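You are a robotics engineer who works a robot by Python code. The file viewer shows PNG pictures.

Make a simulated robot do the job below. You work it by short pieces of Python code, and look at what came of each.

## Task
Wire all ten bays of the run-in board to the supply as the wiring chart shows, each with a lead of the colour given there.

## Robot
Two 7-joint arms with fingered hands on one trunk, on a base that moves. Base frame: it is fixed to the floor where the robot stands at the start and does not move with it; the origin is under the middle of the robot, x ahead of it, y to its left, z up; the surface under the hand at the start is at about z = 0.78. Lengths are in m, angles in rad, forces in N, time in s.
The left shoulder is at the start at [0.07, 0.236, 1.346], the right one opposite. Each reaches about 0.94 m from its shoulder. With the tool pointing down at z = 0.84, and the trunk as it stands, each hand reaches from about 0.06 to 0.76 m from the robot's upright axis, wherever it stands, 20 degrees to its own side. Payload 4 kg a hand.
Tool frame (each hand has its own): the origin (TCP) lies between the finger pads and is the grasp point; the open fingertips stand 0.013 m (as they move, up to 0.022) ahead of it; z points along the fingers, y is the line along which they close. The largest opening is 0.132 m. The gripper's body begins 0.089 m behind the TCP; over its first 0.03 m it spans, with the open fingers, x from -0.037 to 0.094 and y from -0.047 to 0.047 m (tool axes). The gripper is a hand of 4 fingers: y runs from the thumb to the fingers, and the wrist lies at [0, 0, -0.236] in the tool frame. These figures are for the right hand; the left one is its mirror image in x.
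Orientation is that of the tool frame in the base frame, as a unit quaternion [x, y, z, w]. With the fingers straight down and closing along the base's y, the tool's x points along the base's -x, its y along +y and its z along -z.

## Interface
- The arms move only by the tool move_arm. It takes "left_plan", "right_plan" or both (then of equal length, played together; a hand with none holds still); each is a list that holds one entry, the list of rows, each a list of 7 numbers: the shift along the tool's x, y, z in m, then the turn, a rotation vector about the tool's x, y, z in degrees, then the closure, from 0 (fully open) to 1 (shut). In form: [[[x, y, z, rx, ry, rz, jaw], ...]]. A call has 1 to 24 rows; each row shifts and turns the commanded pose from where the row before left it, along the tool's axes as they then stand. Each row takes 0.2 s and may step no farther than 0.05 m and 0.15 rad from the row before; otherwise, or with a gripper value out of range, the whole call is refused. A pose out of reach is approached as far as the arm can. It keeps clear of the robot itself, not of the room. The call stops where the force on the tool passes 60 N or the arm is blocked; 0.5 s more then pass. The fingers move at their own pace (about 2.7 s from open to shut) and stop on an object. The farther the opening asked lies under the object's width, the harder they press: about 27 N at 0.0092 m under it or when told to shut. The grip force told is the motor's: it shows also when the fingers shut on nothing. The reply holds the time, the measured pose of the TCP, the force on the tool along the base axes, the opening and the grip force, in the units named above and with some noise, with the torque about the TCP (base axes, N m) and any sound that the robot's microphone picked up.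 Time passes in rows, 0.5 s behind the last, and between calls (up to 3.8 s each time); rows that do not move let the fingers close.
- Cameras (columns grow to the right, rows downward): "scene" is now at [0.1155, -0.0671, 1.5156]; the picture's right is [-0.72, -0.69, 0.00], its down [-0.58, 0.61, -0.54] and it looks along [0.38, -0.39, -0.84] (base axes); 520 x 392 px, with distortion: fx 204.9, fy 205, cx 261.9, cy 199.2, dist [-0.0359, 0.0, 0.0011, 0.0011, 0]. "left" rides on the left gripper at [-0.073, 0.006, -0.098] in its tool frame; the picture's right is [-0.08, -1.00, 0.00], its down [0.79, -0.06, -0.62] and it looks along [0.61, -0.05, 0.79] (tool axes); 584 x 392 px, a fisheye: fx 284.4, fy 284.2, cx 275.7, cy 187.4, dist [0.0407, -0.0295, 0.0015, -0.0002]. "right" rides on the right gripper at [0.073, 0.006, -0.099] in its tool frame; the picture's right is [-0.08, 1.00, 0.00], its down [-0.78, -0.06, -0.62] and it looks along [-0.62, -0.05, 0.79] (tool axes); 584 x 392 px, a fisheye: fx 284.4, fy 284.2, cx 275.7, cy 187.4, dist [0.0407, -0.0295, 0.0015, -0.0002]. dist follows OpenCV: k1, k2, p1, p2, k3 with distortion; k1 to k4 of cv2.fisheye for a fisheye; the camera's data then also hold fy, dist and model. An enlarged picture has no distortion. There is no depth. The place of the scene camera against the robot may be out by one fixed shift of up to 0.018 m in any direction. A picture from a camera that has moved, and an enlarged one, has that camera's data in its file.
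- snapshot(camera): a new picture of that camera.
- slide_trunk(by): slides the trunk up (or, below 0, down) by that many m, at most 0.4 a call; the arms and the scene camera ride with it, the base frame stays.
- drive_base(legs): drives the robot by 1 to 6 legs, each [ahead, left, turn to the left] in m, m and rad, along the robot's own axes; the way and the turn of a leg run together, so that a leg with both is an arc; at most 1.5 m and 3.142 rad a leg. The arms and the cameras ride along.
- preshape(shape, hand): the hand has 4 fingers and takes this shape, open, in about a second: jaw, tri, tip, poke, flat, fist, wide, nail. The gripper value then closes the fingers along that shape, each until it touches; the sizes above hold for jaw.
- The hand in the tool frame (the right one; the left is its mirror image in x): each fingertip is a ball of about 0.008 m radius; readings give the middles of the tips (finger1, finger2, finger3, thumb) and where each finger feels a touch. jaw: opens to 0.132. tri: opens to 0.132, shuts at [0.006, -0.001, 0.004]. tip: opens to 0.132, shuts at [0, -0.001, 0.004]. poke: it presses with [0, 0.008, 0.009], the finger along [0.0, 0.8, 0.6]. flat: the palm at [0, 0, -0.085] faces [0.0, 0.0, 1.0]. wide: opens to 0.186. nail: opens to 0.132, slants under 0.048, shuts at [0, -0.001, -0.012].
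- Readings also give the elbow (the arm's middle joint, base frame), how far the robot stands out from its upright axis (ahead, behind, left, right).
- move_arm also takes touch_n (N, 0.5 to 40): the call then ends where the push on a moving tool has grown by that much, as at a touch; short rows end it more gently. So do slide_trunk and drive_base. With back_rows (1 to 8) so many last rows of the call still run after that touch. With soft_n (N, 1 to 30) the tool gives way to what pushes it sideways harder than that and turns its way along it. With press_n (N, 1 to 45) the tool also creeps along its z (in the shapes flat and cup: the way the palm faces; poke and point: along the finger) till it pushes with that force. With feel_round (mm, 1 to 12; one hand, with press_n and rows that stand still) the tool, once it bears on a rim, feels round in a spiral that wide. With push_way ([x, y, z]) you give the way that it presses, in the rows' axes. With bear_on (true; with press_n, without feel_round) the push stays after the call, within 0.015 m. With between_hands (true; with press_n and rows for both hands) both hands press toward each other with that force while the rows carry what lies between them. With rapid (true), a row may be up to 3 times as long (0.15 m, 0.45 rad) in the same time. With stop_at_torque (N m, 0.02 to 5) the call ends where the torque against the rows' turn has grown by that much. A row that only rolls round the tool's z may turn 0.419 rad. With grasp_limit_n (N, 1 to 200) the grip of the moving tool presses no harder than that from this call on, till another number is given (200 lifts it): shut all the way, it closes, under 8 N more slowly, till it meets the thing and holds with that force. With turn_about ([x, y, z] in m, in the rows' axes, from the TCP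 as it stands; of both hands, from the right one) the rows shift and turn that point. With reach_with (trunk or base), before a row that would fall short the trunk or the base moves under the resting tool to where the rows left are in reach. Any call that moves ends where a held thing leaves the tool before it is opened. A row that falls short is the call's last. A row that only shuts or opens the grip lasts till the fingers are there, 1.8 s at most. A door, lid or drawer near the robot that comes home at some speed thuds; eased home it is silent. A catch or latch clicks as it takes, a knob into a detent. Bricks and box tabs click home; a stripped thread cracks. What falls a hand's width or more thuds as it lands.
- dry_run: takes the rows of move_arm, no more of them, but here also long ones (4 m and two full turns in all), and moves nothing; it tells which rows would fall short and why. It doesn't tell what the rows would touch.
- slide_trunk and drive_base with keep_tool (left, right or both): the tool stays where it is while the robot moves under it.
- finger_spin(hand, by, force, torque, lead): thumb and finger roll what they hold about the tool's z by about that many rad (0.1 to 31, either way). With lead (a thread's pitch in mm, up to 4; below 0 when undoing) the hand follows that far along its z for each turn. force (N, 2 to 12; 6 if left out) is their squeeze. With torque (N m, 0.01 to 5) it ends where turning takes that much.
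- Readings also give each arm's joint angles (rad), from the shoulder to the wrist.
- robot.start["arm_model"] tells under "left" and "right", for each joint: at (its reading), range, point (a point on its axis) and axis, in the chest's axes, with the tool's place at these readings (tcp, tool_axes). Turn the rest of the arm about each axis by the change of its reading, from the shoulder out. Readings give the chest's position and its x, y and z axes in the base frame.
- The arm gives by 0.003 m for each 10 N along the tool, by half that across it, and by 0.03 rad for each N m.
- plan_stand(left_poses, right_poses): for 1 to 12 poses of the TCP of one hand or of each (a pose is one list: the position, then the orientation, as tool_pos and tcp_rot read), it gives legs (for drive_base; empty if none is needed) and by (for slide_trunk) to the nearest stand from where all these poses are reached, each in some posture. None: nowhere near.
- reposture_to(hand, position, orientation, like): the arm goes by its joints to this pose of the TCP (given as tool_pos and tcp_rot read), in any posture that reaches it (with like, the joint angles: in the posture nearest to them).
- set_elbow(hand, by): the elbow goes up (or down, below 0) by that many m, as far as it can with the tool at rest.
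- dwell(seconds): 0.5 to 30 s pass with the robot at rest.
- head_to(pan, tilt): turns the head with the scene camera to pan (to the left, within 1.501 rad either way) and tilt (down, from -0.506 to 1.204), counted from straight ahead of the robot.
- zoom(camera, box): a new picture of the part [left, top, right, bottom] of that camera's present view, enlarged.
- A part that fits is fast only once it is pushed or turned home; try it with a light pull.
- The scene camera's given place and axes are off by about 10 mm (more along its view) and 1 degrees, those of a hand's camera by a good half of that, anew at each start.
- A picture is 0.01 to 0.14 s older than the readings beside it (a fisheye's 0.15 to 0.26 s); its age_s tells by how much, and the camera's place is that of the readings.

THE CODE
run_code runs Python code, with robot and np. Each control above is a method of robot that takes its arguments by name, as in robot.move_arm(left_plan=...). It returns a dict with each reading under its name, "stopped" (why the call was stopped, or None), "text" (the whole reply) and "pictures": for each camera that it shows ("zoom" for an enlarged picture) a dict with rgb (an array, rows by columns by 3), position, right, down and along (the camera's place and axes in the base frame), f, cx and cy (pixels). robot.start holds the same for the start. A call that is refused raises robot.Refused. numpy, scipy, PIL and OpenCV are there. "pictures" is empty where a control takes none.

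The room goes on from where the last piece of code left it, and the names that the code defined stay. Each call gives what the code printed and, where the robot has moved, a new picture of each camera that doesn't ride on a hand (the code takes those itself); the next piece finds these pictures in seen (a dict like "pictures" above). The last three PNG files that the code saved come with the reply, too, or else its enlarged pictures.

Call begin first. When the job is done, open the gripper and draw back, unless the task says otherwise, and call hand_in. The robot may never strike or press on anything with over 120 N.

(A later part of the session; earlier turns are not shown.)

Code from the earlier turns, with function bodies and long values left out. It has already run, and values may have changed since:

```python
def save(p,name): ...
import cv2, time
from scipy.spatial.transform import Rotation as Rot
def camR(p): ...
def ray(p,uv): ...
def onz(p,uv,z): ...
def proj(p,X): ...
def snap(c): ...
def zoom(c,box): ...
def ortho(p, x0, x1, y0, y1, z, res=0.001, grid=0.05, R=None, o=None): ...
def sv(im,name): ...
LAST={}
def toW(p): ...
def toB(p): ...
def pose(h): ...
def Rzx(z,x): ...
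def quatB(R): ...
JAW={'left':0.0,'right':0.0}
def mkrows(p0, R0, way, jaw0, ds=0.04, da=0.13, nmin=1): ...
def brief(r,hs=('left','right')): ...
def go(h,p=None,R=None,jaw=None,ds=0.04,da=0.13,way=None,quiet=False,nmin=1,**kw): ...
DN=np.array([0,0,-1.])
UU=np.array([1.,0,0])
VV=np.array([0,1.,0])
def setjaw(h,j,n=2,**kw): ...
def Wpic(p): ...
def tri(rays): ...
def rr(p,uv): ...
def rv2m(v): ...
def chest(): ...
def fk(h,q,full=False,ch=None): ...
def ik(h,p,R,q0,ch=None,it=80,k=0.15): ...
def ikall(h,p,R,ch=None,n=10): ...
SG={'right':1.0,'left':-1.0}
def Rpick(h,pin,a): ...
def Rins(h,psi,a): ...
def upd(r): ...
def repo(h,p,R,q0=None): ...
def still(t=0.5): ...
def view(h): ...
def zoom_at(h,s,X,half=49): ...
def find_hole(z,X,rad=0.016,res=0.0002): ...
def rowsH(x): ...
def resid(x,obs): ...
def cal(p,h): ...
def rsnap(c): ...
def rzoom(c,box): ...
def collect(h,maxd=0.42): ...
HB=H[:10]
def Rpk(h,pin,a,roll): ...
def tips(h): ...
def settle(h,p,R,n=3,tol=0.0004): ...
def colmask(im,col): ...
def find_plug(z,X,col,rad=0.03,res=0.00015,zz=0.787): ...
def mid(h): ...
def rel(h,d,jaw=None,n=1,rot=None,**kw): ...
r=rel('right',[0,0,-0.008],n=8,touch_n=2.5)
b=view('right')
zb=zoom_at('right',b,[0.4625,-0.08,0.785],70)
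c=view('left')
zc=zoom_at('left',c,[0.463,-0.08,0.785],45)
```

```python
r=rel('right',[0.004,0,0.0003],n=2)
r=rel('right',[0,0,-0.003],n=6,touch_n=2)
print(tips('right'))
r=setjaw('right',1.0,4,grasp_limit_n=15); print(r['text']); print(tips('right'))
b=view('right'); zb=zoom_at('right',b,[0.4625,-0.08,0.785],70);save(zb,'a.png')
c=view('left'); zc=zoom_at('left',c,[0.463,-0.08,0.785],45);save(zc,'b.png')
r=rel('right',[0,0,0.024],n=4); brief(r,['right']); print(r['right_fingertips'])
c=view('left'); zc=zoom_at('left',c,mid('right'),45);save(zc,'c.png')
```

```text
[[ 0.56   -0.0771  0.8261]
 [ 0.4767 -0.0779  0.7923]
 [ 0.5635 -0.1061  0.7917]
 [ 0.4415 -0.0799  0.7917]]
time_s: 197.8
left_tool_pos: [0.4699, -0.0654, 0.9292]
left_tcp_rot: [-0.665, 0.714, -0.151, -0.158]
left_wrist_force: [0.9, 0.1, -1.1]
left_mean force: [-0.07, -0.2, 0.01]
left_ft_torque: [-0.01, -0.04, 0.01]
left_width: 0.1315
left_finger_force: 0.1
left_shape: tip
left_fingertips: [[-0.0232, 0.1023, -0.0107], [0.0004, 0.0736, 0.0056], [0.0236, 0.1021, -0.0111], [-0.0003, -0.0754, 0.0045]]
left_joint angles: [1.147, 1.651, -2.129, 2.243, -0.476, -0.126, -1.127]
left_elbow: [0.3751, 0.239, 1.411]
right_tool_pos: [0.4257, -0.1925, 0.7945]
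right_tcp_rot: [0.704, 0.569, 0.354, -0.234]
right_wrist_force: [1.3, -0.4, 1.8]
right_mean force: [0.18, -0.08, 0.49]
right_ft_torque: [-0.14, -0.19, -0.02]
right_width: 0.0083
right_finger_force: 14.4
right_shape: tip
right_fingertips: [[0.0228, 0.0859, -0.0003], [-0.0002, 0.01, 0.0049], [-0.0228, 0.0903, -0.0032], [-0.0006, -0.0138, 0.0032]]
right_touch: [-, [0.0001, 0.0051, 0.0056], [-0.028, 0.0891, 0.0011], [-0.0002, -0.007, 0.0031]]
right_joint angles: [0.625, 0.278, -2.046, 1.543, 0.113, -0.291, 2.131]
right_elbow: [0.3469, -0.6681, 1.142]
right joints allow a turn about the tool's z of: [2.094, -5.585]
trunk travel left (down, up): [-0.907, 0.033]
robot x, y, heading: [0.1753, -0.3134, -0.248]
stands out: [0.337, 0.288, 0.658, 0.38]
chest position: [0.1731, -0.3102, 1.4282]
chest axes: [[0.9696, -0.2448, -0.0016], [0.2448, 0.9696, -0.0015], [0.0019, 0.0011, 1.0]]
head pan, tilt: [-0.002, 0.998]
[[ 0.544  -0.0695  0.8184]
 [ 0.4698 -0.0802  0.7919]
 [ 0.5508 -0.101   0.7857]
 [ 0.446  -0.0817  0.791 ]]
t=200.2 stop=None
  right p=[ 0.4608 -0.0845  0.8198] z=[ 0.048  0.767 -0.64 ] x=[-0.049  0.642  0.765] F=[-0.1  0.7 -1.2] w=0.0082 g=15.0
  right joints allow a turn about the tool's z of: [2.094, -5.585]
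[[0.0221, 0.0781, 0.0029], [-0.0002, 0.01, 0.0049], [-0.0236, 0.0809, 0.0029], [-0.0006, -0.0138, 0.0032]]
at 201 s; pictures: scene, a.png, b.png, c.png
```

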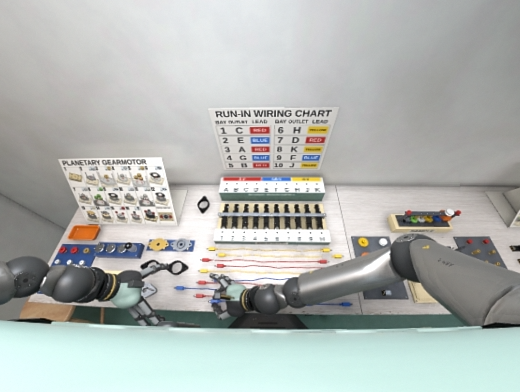

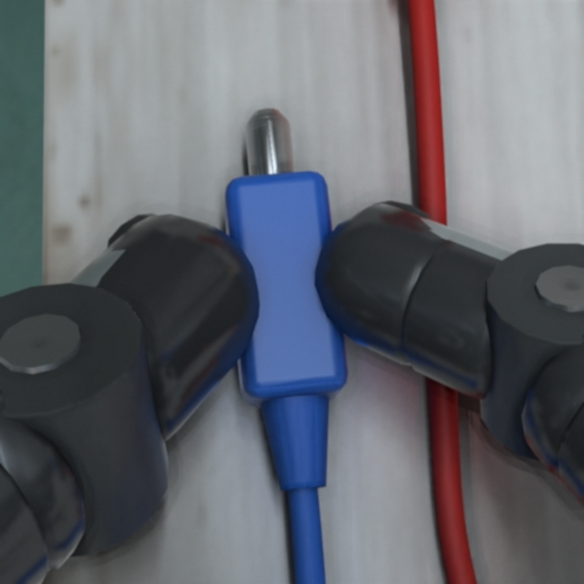

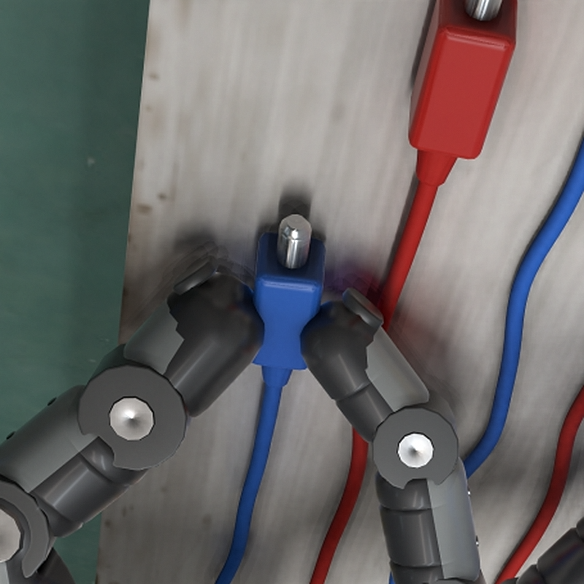

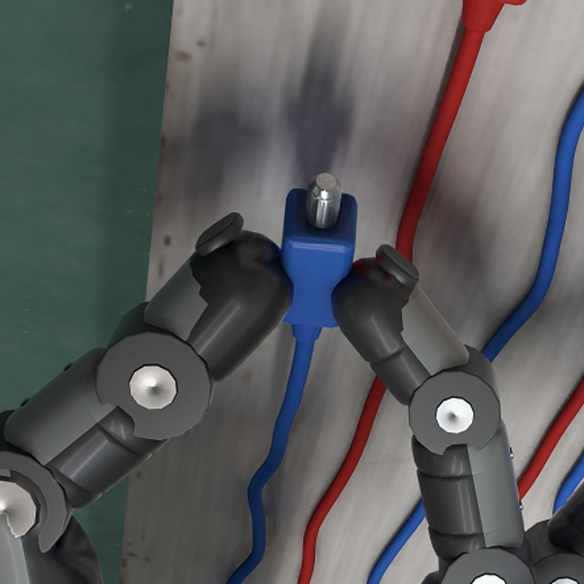

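```python
def inhand(h,half=55):
    b=view(h); return zoom_at(h,b,mid(h)+pose(h)[1]@np.array([SG[h]*0.003,0,0.003]),half)
z0=inhand('right')
r=go('left',[0.5,0.16,0.98],Rins('left',10,35))
r=go('right',[0.50,-0.16,0.92],ds=0.02); print(r['right_fingertips'])
z1=inhand('right')
sv(np.hstack([z0['rgb'],z1['rgb']]),'a.png')
c=view('left'); save(zoom_at('left',c,mid('right')+[0,-0.1,-0.05],110),'b.png')
save(rzoom('scene',[170,200,370,330]),'c.png')
```

```text
t=203.3 stop=None
  left p=[0.4968 0.1634 0.9788] z=[ 0.098 -0.565 -0.819] x=[ 0.147 -0.806  0.574] F=[ 0.2  0.5 -0.4] w=0.1315 g=0.1
  left joints allow a turn about the tool's z of: [1.745, -4.363]
t=205.2 stop=None
  right p=[ 0.502  -0.1604  0.9196] z=[ 0.045  0.768 -0.639] x=[-0.051  0.641  0.766] F=[-0.6 -0.1 -0.7] w=0.0082 g=14.8
  right joints allow a turn about the tool's z of: [0.873, -5.411]
[[0.0221, 0.0781, 0.0029], [-0.0002, 0.01, 0.0049], [-0.0236, 0.0809, 0.0029], [-0.0006, -0.0138, 0.0032]]
at 206 s; pictures: scene, a.png, b.png, c.png
```

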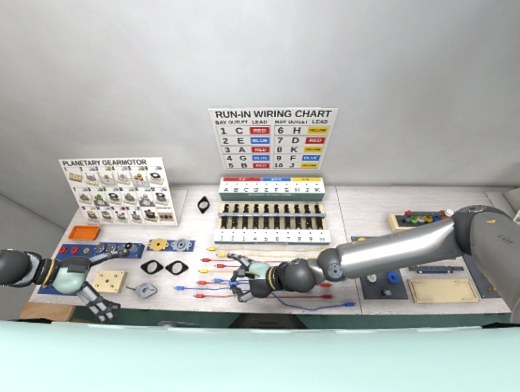

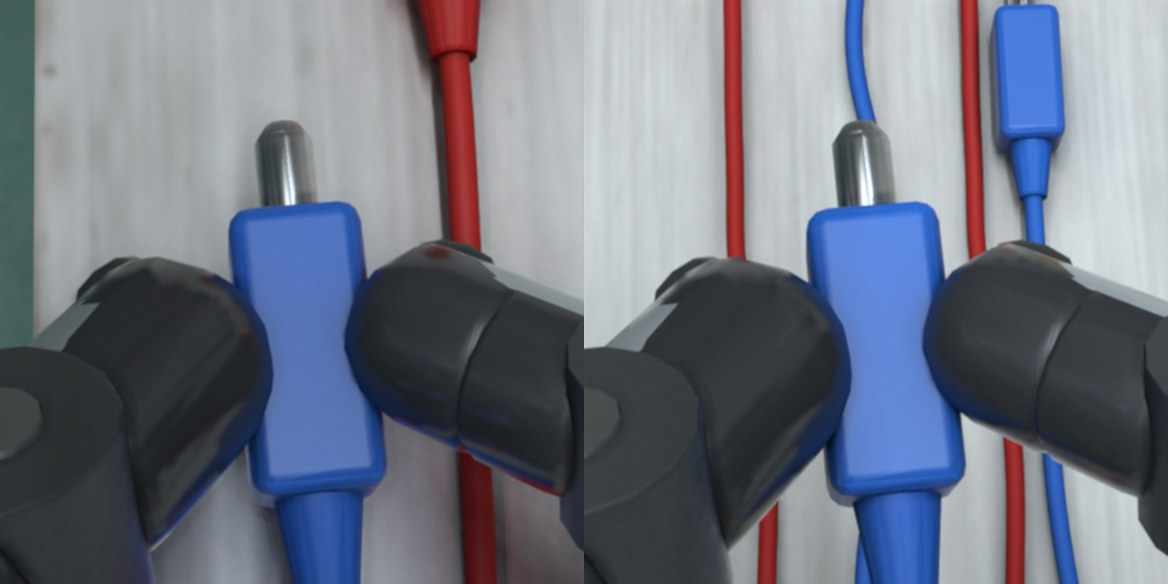

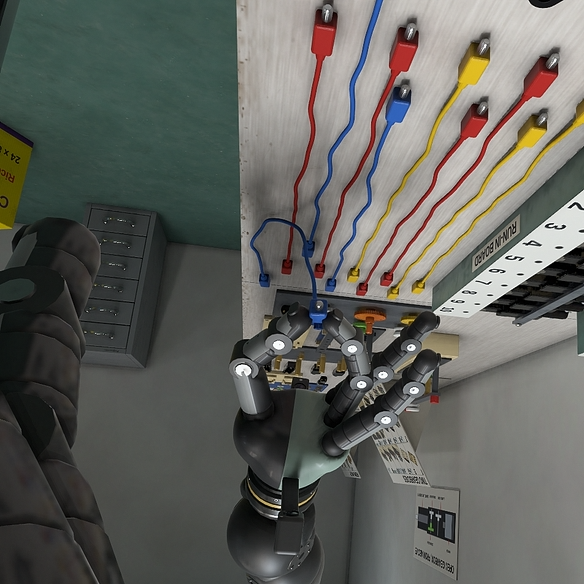

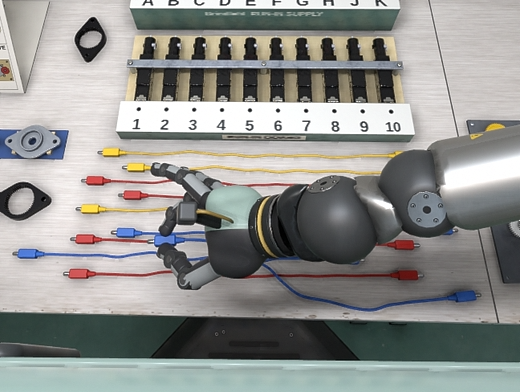

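```python
Ri=Rins('right',35,40)
r=go('right',way=[([0.57,-0.27,0.95],Rpk('right',VV,50,0),None),([0.62,-0.36,0.95],Rins('right',110,25),None),(HB[8]+[0,0,0.07],Ri,None)],ds=0.025,da=0.1); print(r['right_joint angles'])
r=go('left',[0.68,-0.2,0.90],Rins('left',25,40))
z1=inhand('right',70)
c=view('left'); zc=zoom_at('left',c,mid('right')+[0,0,-0.02],55)
sv(np.hstack([z1['rgb'],zc['rgb']]),'a.png')
save(c,'b.png')
save(rzoom('scene',[200,170,400,320]),'c.png')
```

```text
t=215.5 stop=stopped in row 13 (right hand): the held thing left the tool; the commanded pose is now the measured one
  right p=[ 0.7051 -0.4342  0.8855] z=[ 0.367  0.528 -0.766] x=[-0.44  -0.627 -0.643] F=[ 0.3 -0.5  0. ] w=0.0001 g=3.9
  right joints allow a turn about the tool's z of: [3.665, -2.618] | stopped in row 13 (right hand): the held thing left the tool; the commanded pose is now the measured one
[1.3, 0.939, -2.347, 1.843, 0.08, -0.173, -0.391]
t=216.3 stop=stopped in row 1 (right hand): the held thing left the tool; the commanded pose is now the measured one
  left p=[0.497  0.1626 0.9784] z=[ 0.096 -0.564 -0.82 ] x=[ 0.148 -0.806  0.573] F=[ 0.2  0.5 -0.4] w=0.1315 g=0.1
  left joints allow a turn about the tool's z of: [1.745, -4.363] | stopped in row 1 (right hand): the held thing left the tool; the commanded pose is now the measured one
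at 217 s; pictures: scene, a.png, b.png, c.png
```

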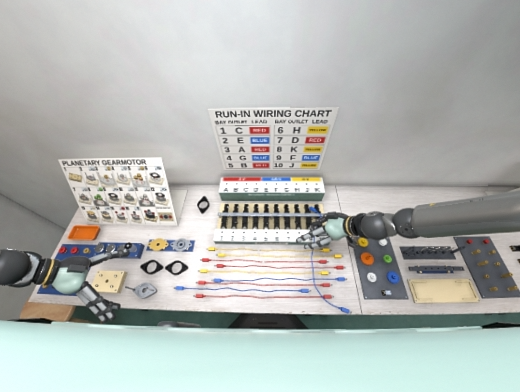

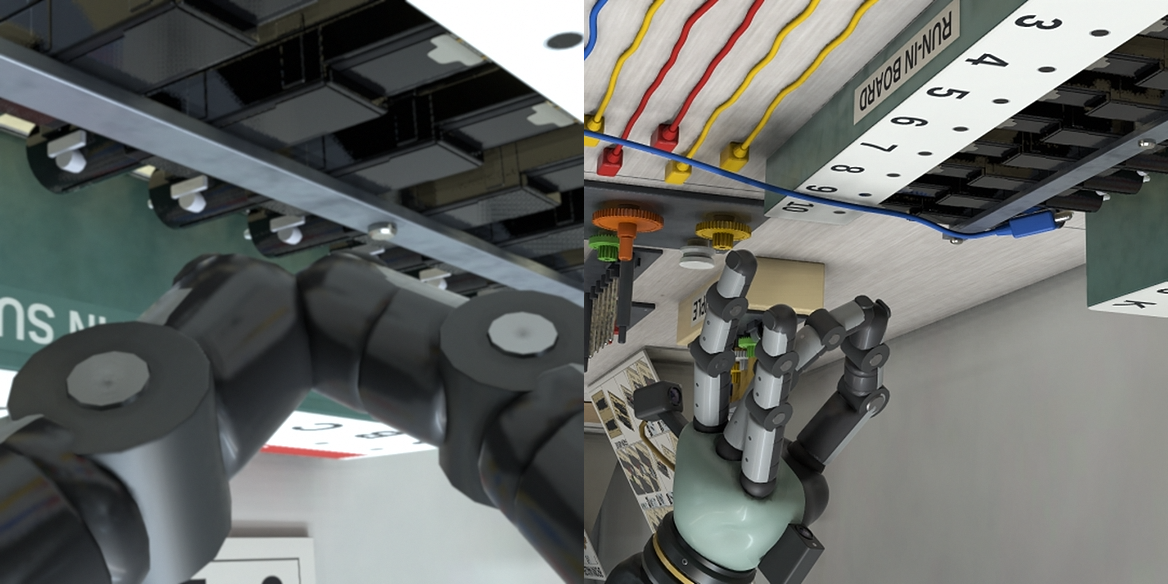

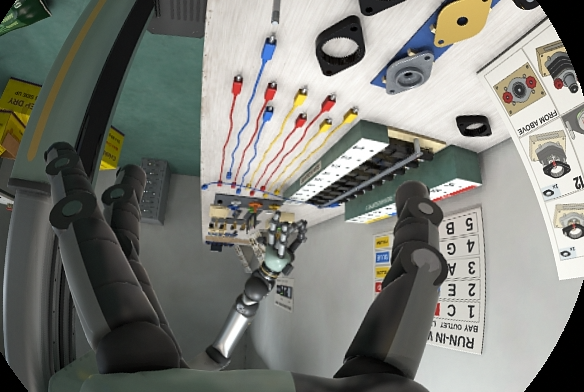

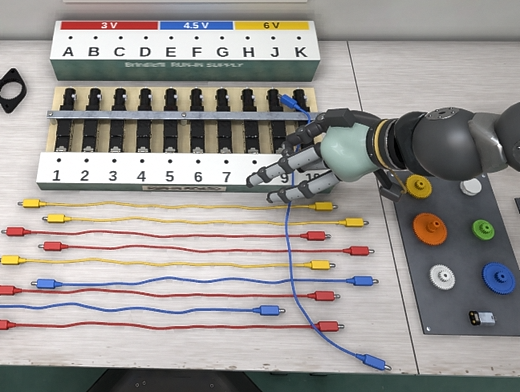

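```python
r=go('right',[0.68,-0.50,0.96],Rins('right',50,30),jaw=0.3)
save(rzoom('scene',[290,190,355,240]),'a.png')
save(rzoom('scene',[300,270,365,320]),'b.png')
b=view('right'); save(zoom_at('right',b,[0.84,-0.46,0.82],60),'c.png')
```

```text
t=218.5 stop=None
  right p=[ 0.679  -0.4985  0.9611] z=[ 0.387  0.322 -0.864] x=[-0.665 -0.552 -0.503] F=[-0.7  0.4  0.5] w=0.0858 g=0.0
  right joints allow a turn about the tool's z of: [3.142, -2.793]
at 219 s; pictures: scene, a.png, b.png, c.png
```

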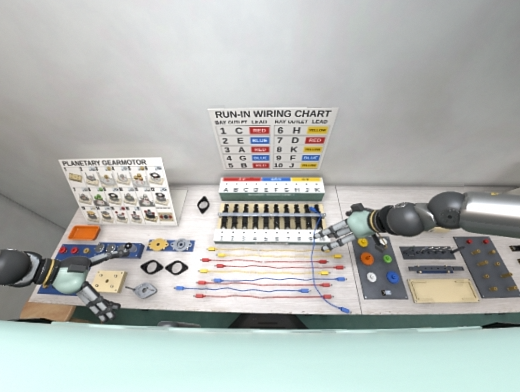

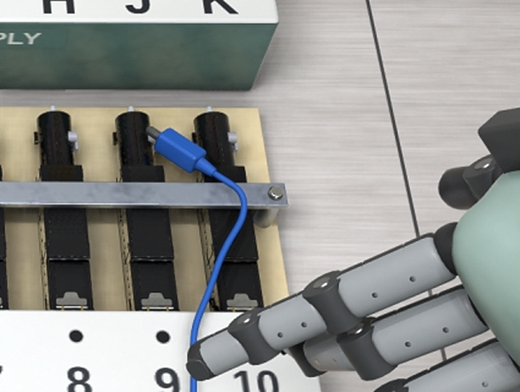

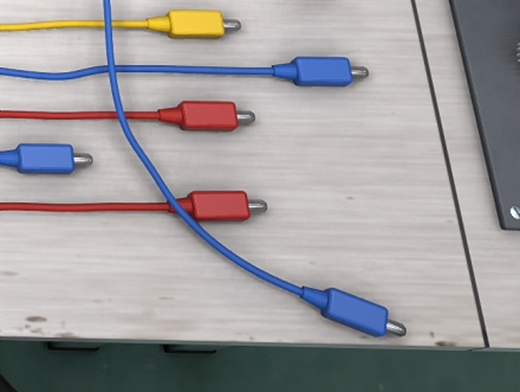

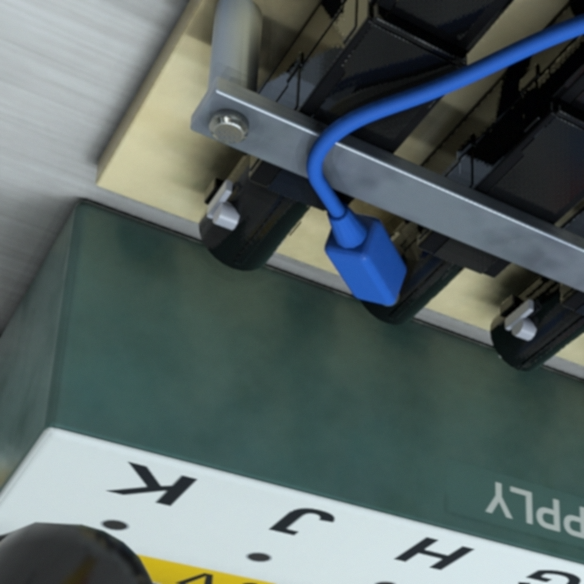

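```python
def Rvert(x): return Rzx(DN,x)
pin=np.array([-0.5,-0.87,0])
r=go('right',[0.50,-0.53,0.92],Rvert(pin),jaw=0.3); print(r['right_joint angles'])
r=upd(robot.preshape(shape='nail',hand='right')); JAW['right']=0
r=go('right',[0.45,-0.535,0.85],Rvert(pin),jaw=0.83); r=setjaw('right',0.83,10); print(r['right_fingertips'],r['right_width'],r['right_joint angles'])
b=view('right'); zb=zoom_at('right',b,[0.445,-0.535,0.785],70)
f,im=find_plug(zb,np.array([0.445,-0.535,0.785]),'blue',zz=0.785); print(f[:4]); sv(im,'a.png'); save(b,'b.png')
r=go('left',[0.52,-0.25,0.88],Rins('left',5,35)); print(r['left_joint angles'])
c=view('left'); save(zoom_at('left',c,mid('right')+[0,0,-0.03],60),'c.png')
```

```text
t=220.6 stop=None
  right p=[ 0.4991 -0.531   0.9205] z=[-0.001  0.002 -1.   ] x=[-0.498 -0.867 -0.001] F=[-1.2  0.2 -0.9] w=0.0907 g=0.1
  right joints allow a turn about the tool's z of: [2.967, -3.142]
[1.325, 1.077, -2.173, 2.325, -0.981, -0.62, 0.038]
t=222.7 stop=None
  right p=[ 0.4492 -0.5363  0.85  ] z=[ 0.    -0.007 -1.   ] x=[-0.492 -0.87   0.006] F=[ 0.2 -0.1  0.1] w=0.0778 g=0.1
  right joints allow a turn about the tool's z of: [3.316, -2.793]
[[0.0236, 0.0996, -0.0086], [-0.0003, 0.0189, -0.0112], [-0.0236, 0.1026, -0.011], [-0.0004, -0.0209, -0.0113]] 0.0225 [1.063, 1.084, -2.192, 2.215, -0.7, -0.777, -0.216]
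(array([ 0.437 , -0.5225,  0.785 ]), array([-0.3417, -0.9398,  0.    ]), 0.029616307067871092, 0.012264302444458006)
t=229.3 stop=None
  left p=[ 0.5212 -0.2481  0.8795] z=[ 0.058 -0.574 -0.817] x=[ 0.074 -0.813  0.577] F=[-0.1  0.1  0.1] w=0.1315 g=0.0
  left joints allow a turn about the tool's z of: [2.443, -4.014]
[0.979, 0.747, -2.063, 2.077, -0.236, -0.475, -0.726]
at 230 s; pictures: scene, a.png, b.png, c.png
```

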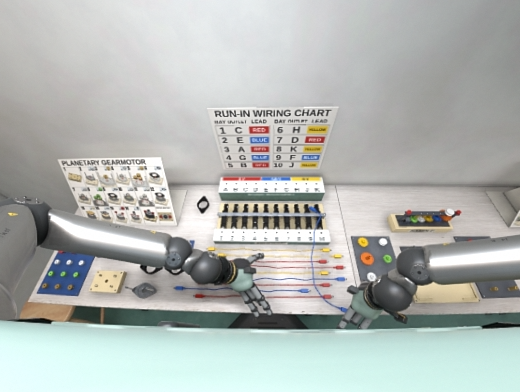

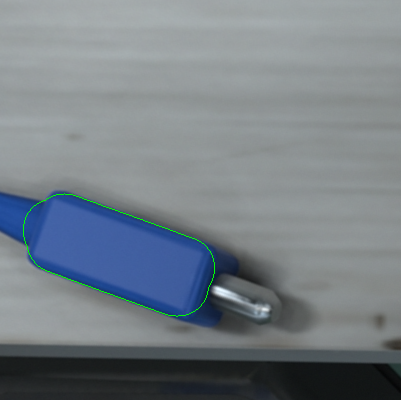

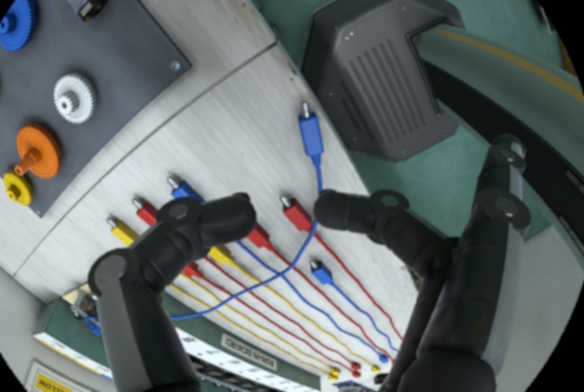

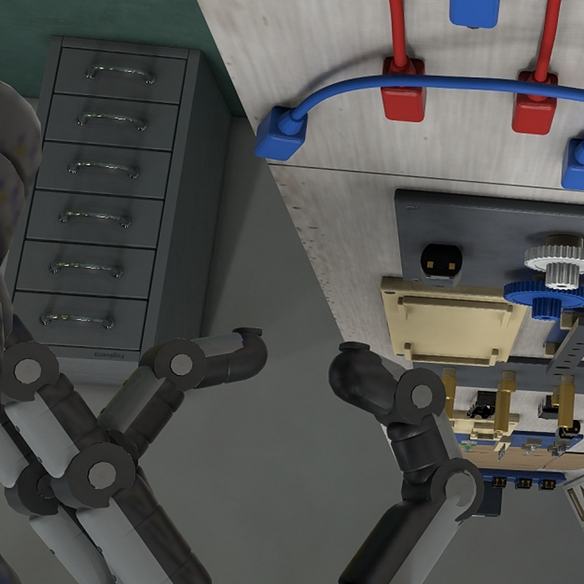

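```python
pin=np.array([-0.342,-0.94,0]);R=Rvert(pin);tg=np.array([0.4372,-0.5239])
def place_mid(h,P,R,n=3,tol=0.0007,**kw):
    off=(np.array(LAST[h+'_fingertips'][1])+np.array(LAST[h+'_fingertips'][3]))/2
    for i in range(n):
        p0,R0=pose(h)
        if i and np.linalg.norm(mid(h)-P)<tol: break
        if i==0 or Rot.from_matrix(R0.T@R).magnitude()>0.02: r=go(h,np.array(P)-R@off,R,quiet=True,**kw)
        else: r=rel(h,np.array(P)-mid(h))
        if r['stopped']: print('STOP',r['stopped']); return r
    return r
place_mid('right',np.r_[tg,0.803],R,ds=0.02); print(tips('right'))
b=view('right'); zb=zoom_at('right',b,[*tg,0.79],60);save(zb,'a.png')
r=rel('right',[0,0,-0.016],n=8,touch_n=2.5); brief(r,['right']); print(tips('right'))
b=view('right'); zb=zoom_at('right',b,[*tg,0.79],60);save(zb,'b.png')
c=view('left'); save(zoom_at('left',c,mid('right'),40),'c.png')
```

```text
[[ 0.3332 -0.5108  0.8033]
 [ 0.4193 -0.5177  0.8029]
 [ 0.3488 -0.4669  0.8026]
 [ 0.4567 -0.5313  0.803 ]]
t=235.7 stop=stopped in row 8 (right hand): the force on the tool changed by as much as was asked; the commanded pose now lies on the row's line, as far along as the tool got
  right p=[ 0.436  -0.5243  0.778 ] z=[ 0.003  0.003 -1.   ] x=[-0.345 -0.938 -0.004] F=[0.1 0.3 0.6] w=0.0227 g=0.0
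  right joints allow a turn about the tool's z of: [3.84, -2.618] | stopped in row 8 (right hand): the force on the tool changed by as much as was asked; the commanded pose now lies on the row's line, as far along as the tool got
[[ 0.3322 -0.5107  0.7896]
 [ 0.4183 -0.5175  0.7892]
 [ 0.3478 -0.4667  0.7889]
 [ 0.4557 -0.5312  0.7893]]
at 237 s; pictures: scene, a.png, b.png, c.png
```

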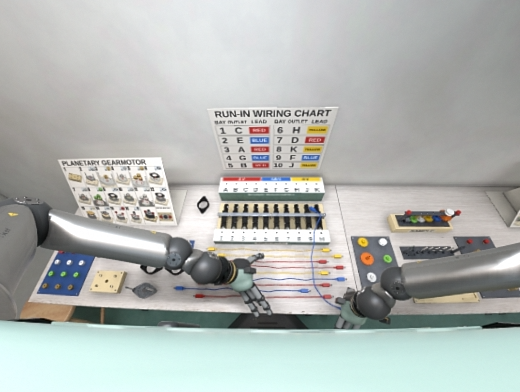

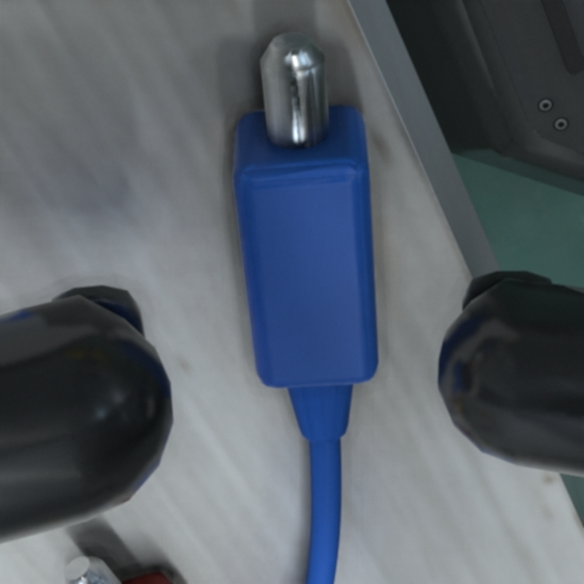

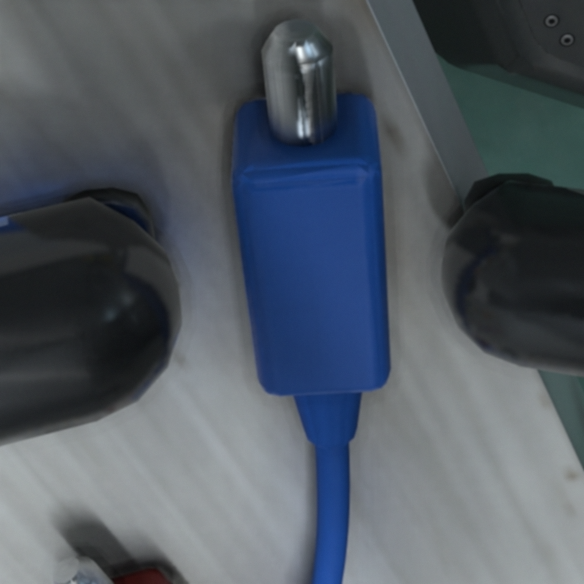

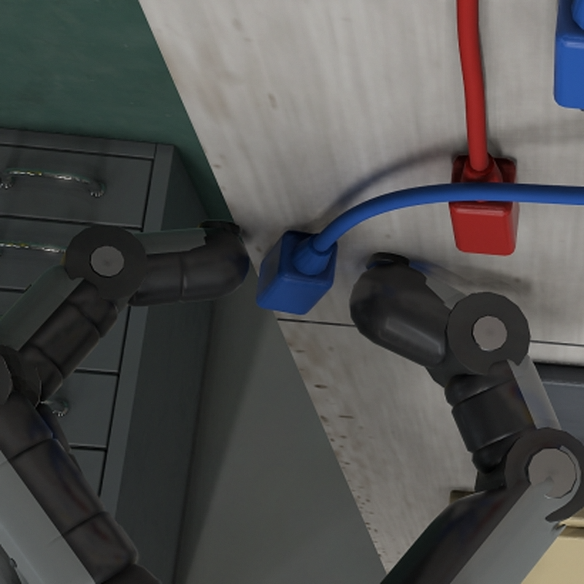

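```python
r=setjaw('right',1.0,8,grasp_limit_n=6,press_n=2); brief(r,['right']); print(r['right_fingertips'],r.get('right_touch')); print(tips('right'))
z0=inhand('right')
r=rel('right',[0.006,0,0.016],n=3); brief(r,['right']); print(r['right_fingertips'],r.get('right_touch'))
z1=inhand('right'); c=view('left'); c1=zoom_at('left',c,mid('right'),35)
r=still(20); print(r['right_width'],r['right_fingertips'],r.get('right_touch'))
z2=inhand('right'); c=view('left'); c2=zoom_at('left',c,mid('right'),35)
sv(np.hstack([z0['rgb'],z1['rgb'],z2['rgb']]),'a.png');sv(np.hstack([c1['rgb'],c2['rgb']]),'b.png')
```

```text
t=240.0 stop=None
  right p=[ 0.4366 -0.5234  0.7765] z=[ 0.003  0.003 -1.   ] x=[-0.345 -0.938 -0.004] F=[-0.6  0.4  2.4] w=0.0085 g=5.6
  right joints allow a turn about the tool's z of: [3.84, -2.618]
[[0.0233, 0.0777, 0.0039], [0.0, 0.0102, -0.0121], [-0.0229, 0.0786, 0.0031], [-0.0007, -0.0151, -0.0125]] [None, [0.0005, 0.0058, -0.0111], None, [-0.0001, -0.0096, -0.0106]]
[[ 0.3556 -0.5184  0.7724]
 [ 0.427  -0.5199  0.7886]
 [ 0.3708 -0.4748  0.7733]
 [ 0.451  -0.528   0.789 ]]
t=241.7 stop=None
  right p=[ 0.4434 -0.5241  0.7908] z=[ 0.006  0.003 -1.   ] x=[-0.345 -0.938 -0.004] F=[ 0.3 -0.8 -0.8] w=0.0086 g=5.7
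  right joints allow a turn about the tool's z of: [3.84, -2.618]
[[0.0233, 0.0777, 0.0039], [0.0, 0.0102, -0.0121], [-0.0229, 0.0786, 0.0031], [-0.0007, -0.0151, -0.0125]] [None, [-0.0002, 0.005, -0.0116], None, [0.0, -0.0066, -0.0128]]
0.008 [[0.0233, 0.0777, 0.0039], [0.0007, 0.0114, -0.011], [-0.0233, 0.0762, 0.0028], [-0.0007, -0.0151, -0.0125]] [None, [-0.0002, 0.0053, -0.0113], None, [0.0002, -0.007, -0.0131]]
at 264 s; pictures: scene, a.png, b.png
```

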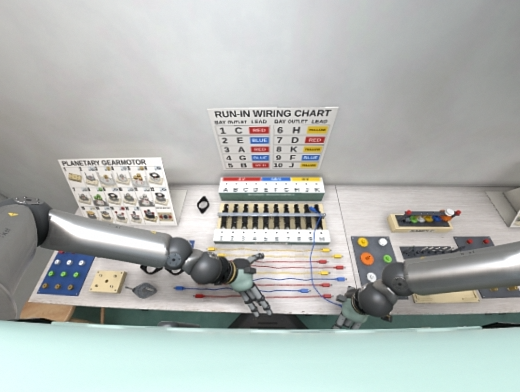

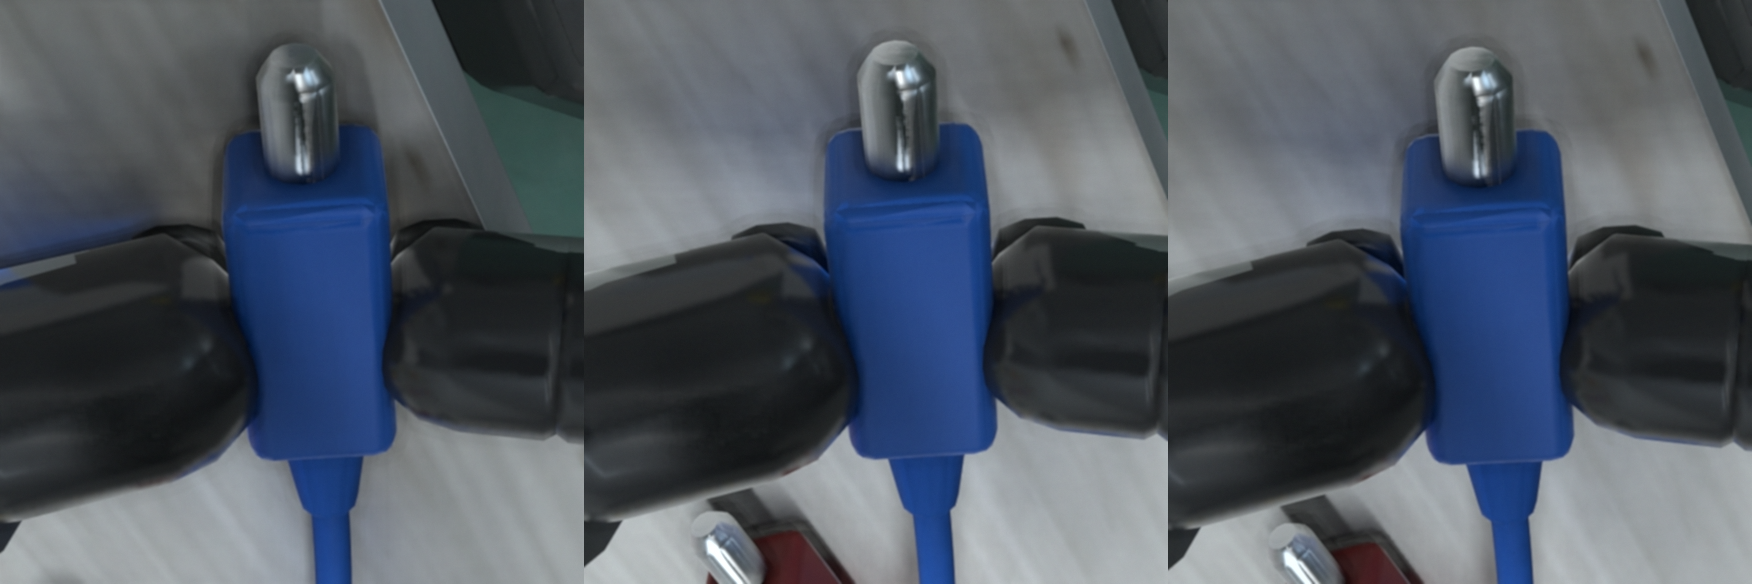

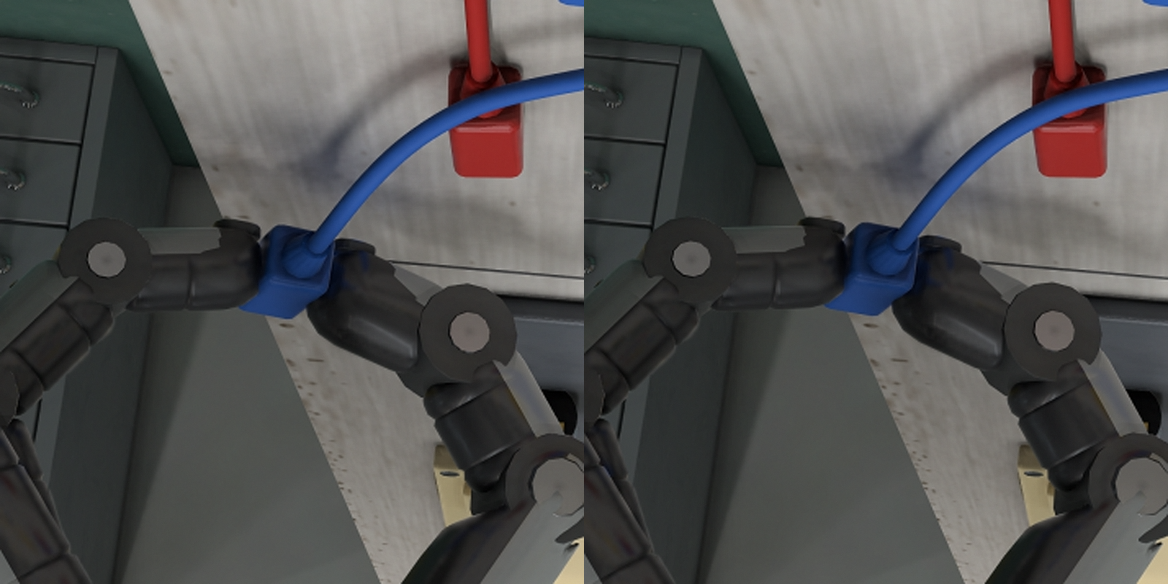

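```python
q0=np.array(LAST['right_joint angles'])
def track(h,way,q=None,ch=None):
    p0,R0=pose(h); q=np.array(LAST[h+'_joint angles']) if q is None else q; worst=0;mm=9
    if isinstance(way[0],tuple) and way[0][0] is None: pass
    for (p1,R1) in way:
        p1=np.array(p1,float); rv=Rot.from_matrix(R0.T@R1).as_rotvec(); n=int(max(1,np.linalg.norm(p1-p0)/0.06,np.linalg.norm(rv)/0.25))
        for i in range(1,n+1):
            q,e,m=ik(h,p0+(p1-p0)*i/n,R0@rv2m(rv*i/n),q,ch,it=16); worst=max(worst,e);mm=min(mm,m)
        p0,R0=p1,R1
    return q,worst,mm
for P in [[0.56,-0.1,1.24],[0.62,-0.25,1.26]]:
  for nm,R in [('ins%d_%d'%(ps,a),Rins('right',ps,a)) for ps in (0,30,60) for a in (20,45,70)]+[('pick%d_%d'%(k,a),Rpick('right',UU+k*VV,a)) for k in (0,1) for a in (20,50)]:
    q,w,m=track('right',[([0.58,-0.48,1.0],Rins('right',20,20)),(P,R)])
    print(P,nm,q.round(1),round(w,4),round(m,2),fk('right',q,True)[2][3].round(2))
```

```text
[0.56, -0.1, 1.24] ins0_20 [ 2.   0.1 -1.6  2.1 -1.   0.2  0.6] 0.0 0.03 [ 0.62 -0.48  1.59]
[0.56, -0.1, 1.24] ins0_45 [ 1.6  0.4 -1.5  2.3 -0.9 -0.2  0.3] 0.0 0.01 [ 0.64 -0.59  1.44]
[0.56, -0.1, 1.24] ins0_70 [ 0.9  0.6 -1.2  2.4 -0.7 -0.3 -0.3] 0.0 0.01 [ 0.56 -0.66  1.25]
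[0.56, -0.1, 1.24] ins30_20 [ 2.2 -0.  -1.6  2.1 -1.   0.1  1.2] 0.0055 0.0 [ 0.6  -0.45  1.62]
[0.56, -0.1, 1.24] ins30_45 [ 2.   0.1 -1.7  2.4 -1.  -0.5  1.3] 0.0494 0.0 [ 0.63 -0.49  1.57]
[0.56, -0.1, 1.24] ins30_70 [ 0.5  0.4 -1.3  2.5 -0.1 -1.1 -0.8] 0.0807 0.0 [ 0.49 -0.61  1.15]
[0.56, -0.1, 1.24] ins60_20 [ 2.3 -0.2 -1.7  2.1 -1.1  0.2  1.8] 0.0218 0.0 [ 0.56 -0.4   1.65]
[0.56, -0.1, 1.24] ins60_45 [ 2.4 -0.4 -1.6  2.3 -1.2 -0.3  2.3] 0.0756 0.0 [ 0.51 -0.34  1.67]
[0.56, -0.1, 1.24] ins60_70 [ 3.  -0.4 -1.6  2.5 -1.5 -0.5  3. ] 0.2209 0.0 [ 0.36 -0.33  1.73]
[0.56, -0.1, 1.24] pick0_20 [ 3.  -0.4 -1.5  2.2 -1.4  0.1 -0.1] 0.2301 0.0 [ 0.36 -0.33  1.73]
[0.56, -0.1, 1.24] pick0_50 [ 2.6 -0.4 -1.6  2.  -1.2  0.2 -0.5] 0.0661 0.0 [ 0.47 -0.33  1.69]
[0.56, -0.1, 1.24] pick1_20 [ 2.9 -0.4 -2.   2.5 -1.5 -1.1  0.8] 0.5736 0.0 [ 0.41 -0.33  1.72]
[0.56, -0.1, 1.24] pick1_50 [ 2.3 -0.1 -1.7  2.4 -1.1 -0.4 -1.4] 0.0526 0.0 [ 0.57 -0.41  1.64]
[0.62, -0.25, 1.26] ins0_20 [ 2.1  0.5 -1.7  2.2 -1.1  0.3  0.3] 0.0 0.05 [ 0.59 -0.64  1.57]
[0.62, -0.25, 1.26] ins0_45 [ 1.6  0.9 -1.3  2.4 -0.9  0.2  0. ] 0.0 0.05 [ 0.55 -0.74  1.43]
[0.62, -0.25, 1.26] ins0_70 [ 0.9  1.1 -1.   2.4 -0.6  0.2 -0.3] 0.0 0.08 [ 0.47 -0.79  1.33]
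[0.62, -0.25, 1.26] ins30_20 [ 2.1  0.5 -1.7  2.3 -1.1  0.2  0.9] 0.0 0.0 [ 0.58 -0.62  1.6 ]
[0.62, -0.25, 1.26] ins30_45 [ 1.7  0.8 -1.5  2.5 -1.  -0.3  0.8] 0.061 0.0 [ 0.57 -0.72  1.48]
[0.62, -0.25, 1.26] ins30_70 [ 0.7  1.1 -1.   2.5 -0.4 -0.5 -0.2] 0.1137 0.0 [ 0.44 -0.8   1.31]
[0.62, -0.25, 1.26] ins60_20 [ 2.3  0.3 -1.7  2.4 -1.1  0.2  1.6] 0.0238 0.0 [ 0.57 -0.57  1.64]
[0.62, -0.25, 1.26] ins60_45 [ 2.3  0.2 -1.8  2.5 -1.2 -0.4  2. ] 0.1177 0.0 [ 0.56 -0.54  1.66]
[0.62, -0.25, 1.26] ins60_70 [-0.3 -0.2 -1.2  2.5  1.5 -0.9 -3. ] 0.2039 0.0 [ 0.23 -0.4   1.1 ]
[0.62, -0.25, 1.26] pick0_20 [ 2.8 -0.4 -1.7  2.5 -1.5 -0.2  0.2] 0.1457 0.0 [ 0.43 -0.33  1.71]
[0.62, -0.25, 1.26] pick0_50 [ 2.5 -0.1 -1.8  2.5 -1.2 -0.  -0.6] 0.0253 0.0 [ 0.51 -0.42  1.7 ]
[0.62, -0.25, 1.26] pick1_20 [ 0.9  1.1 -1.5  2.5  0.1 -1.   2.7] 0.9245 0.0 [ 0.46 -0.79  1.32]
[0.62, -0.25, 1.26] pick1_50 [ 2.1  0.5 -1.7  2.5 -1.1 -0.3 -1.8] 0.0935 0.0 [ 0.58 -0.64  1.59]
at 264 s; pictures: none, as the robot has not moved
```

```python
r=go('left',[0.52,0.10,0.99],Rins('left',10,40))
r=go('right',way=[([0.50,-0.52,0.88],pose('right')[1],None),([0.60,-0.49,1.02],Rins('right',10,15),None),([0.70,-0.44,1.17],Rins('right',0,25),None)],ds=0.025); print(r['right_joint angles'])
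c=view('left'); save(c,'a.png')
r=go('right',[0.73,-0.42,1.30],ds=0.012); print(r['right_joint angles'])
c=view('left'); save(c,'b.png')
```

```text
t=267.1 stop=None
  left p=[0.5157 0.1018 0.9894] z=[ 0.11  -0.634 -0.765] x=[ 0.131 -0.754  0.643] F=[-0.1 -1.1  0.6] w=0.1315 g=0.1
  left joints allow a turn about the tool's z of: [1.745, -4.189]
t=272.1 stop=None
  right p=[ 0.7006 -0.4385  1.1703] z=[-0.006  0.418 -0.908] x=[ 0.001 -0.908 -0.418] F=[-0.8  0.   0. ] w=0.0078 g=6.0
  right joints allow a turn about the tool's z of: [3.491, -2.443]
[1.714, 1.058, -1.63, 2.084, -1.21, 0.312, -0.473]
t=275.6 stop=None
  right p=[ 0.7288 -0.4225  1.3002] z=[-0.006  0.418 -0.908] x=[ 0.001 -0.908 -0.418] F=[-0.3  0.2  0.1] w=0.0078 g=6.3
  right joints allow a turn about the tool's z of: [3.316, -2.618]
[2.119, 0.916, -1.766, 1.943, -1.258, 0.607, -0.396]
at 276 s; pictures: scene, a.png, b.png
```

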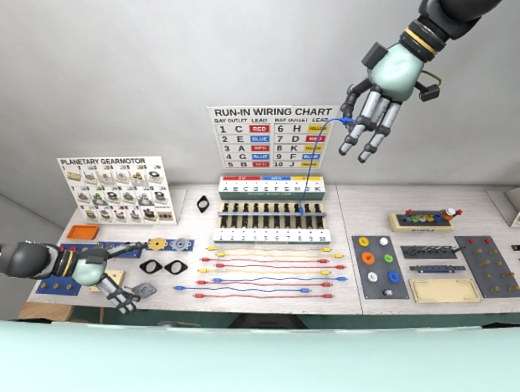

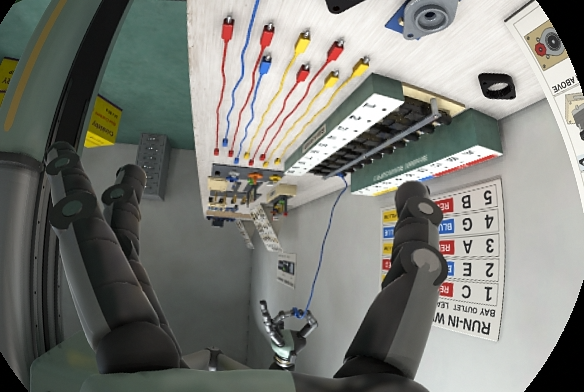

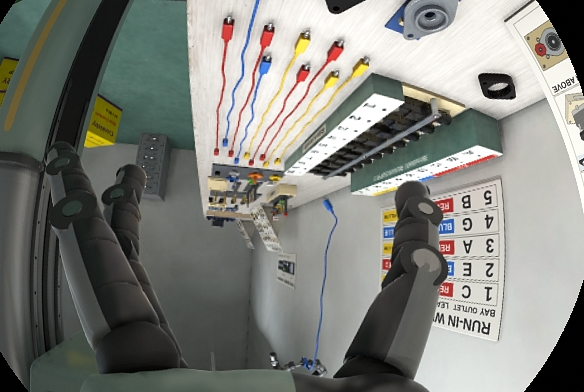

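```python
r=go('right',[0.60,-0.24,1.29],ds=0.012); print(r['right_joint angles'])
ims=[]
for i in range(6):
    still(0.5); c=rsnap('left'); ims.append(cv2.resize(zoom_at('left',c,[0.60,-0.18,0.90],60)['rgb'],(400,400)))
sv(np.vstack([np.hstack(ims[:3]),np.hstack(ims[3:])]),'a.png'); save(c,'b.png')
```

```text
t=282.8 stop=None
  right p=[ 0.6006 -0.2411  1.2916] z=[-0.004  0.42  -0.908] x=[-0.002 -0.908 -0.42 ] F=[-0.1 -0.   0.7] w=0.0078 g=6.2
  right joints allow a turn about the tool's z of: [2.618, -3.316]
[2.063, 0.586, -1.55, 2.3, -1.044, 0.389, 0.365]
at 287 s; pictures: scene, a.png, b.png
```

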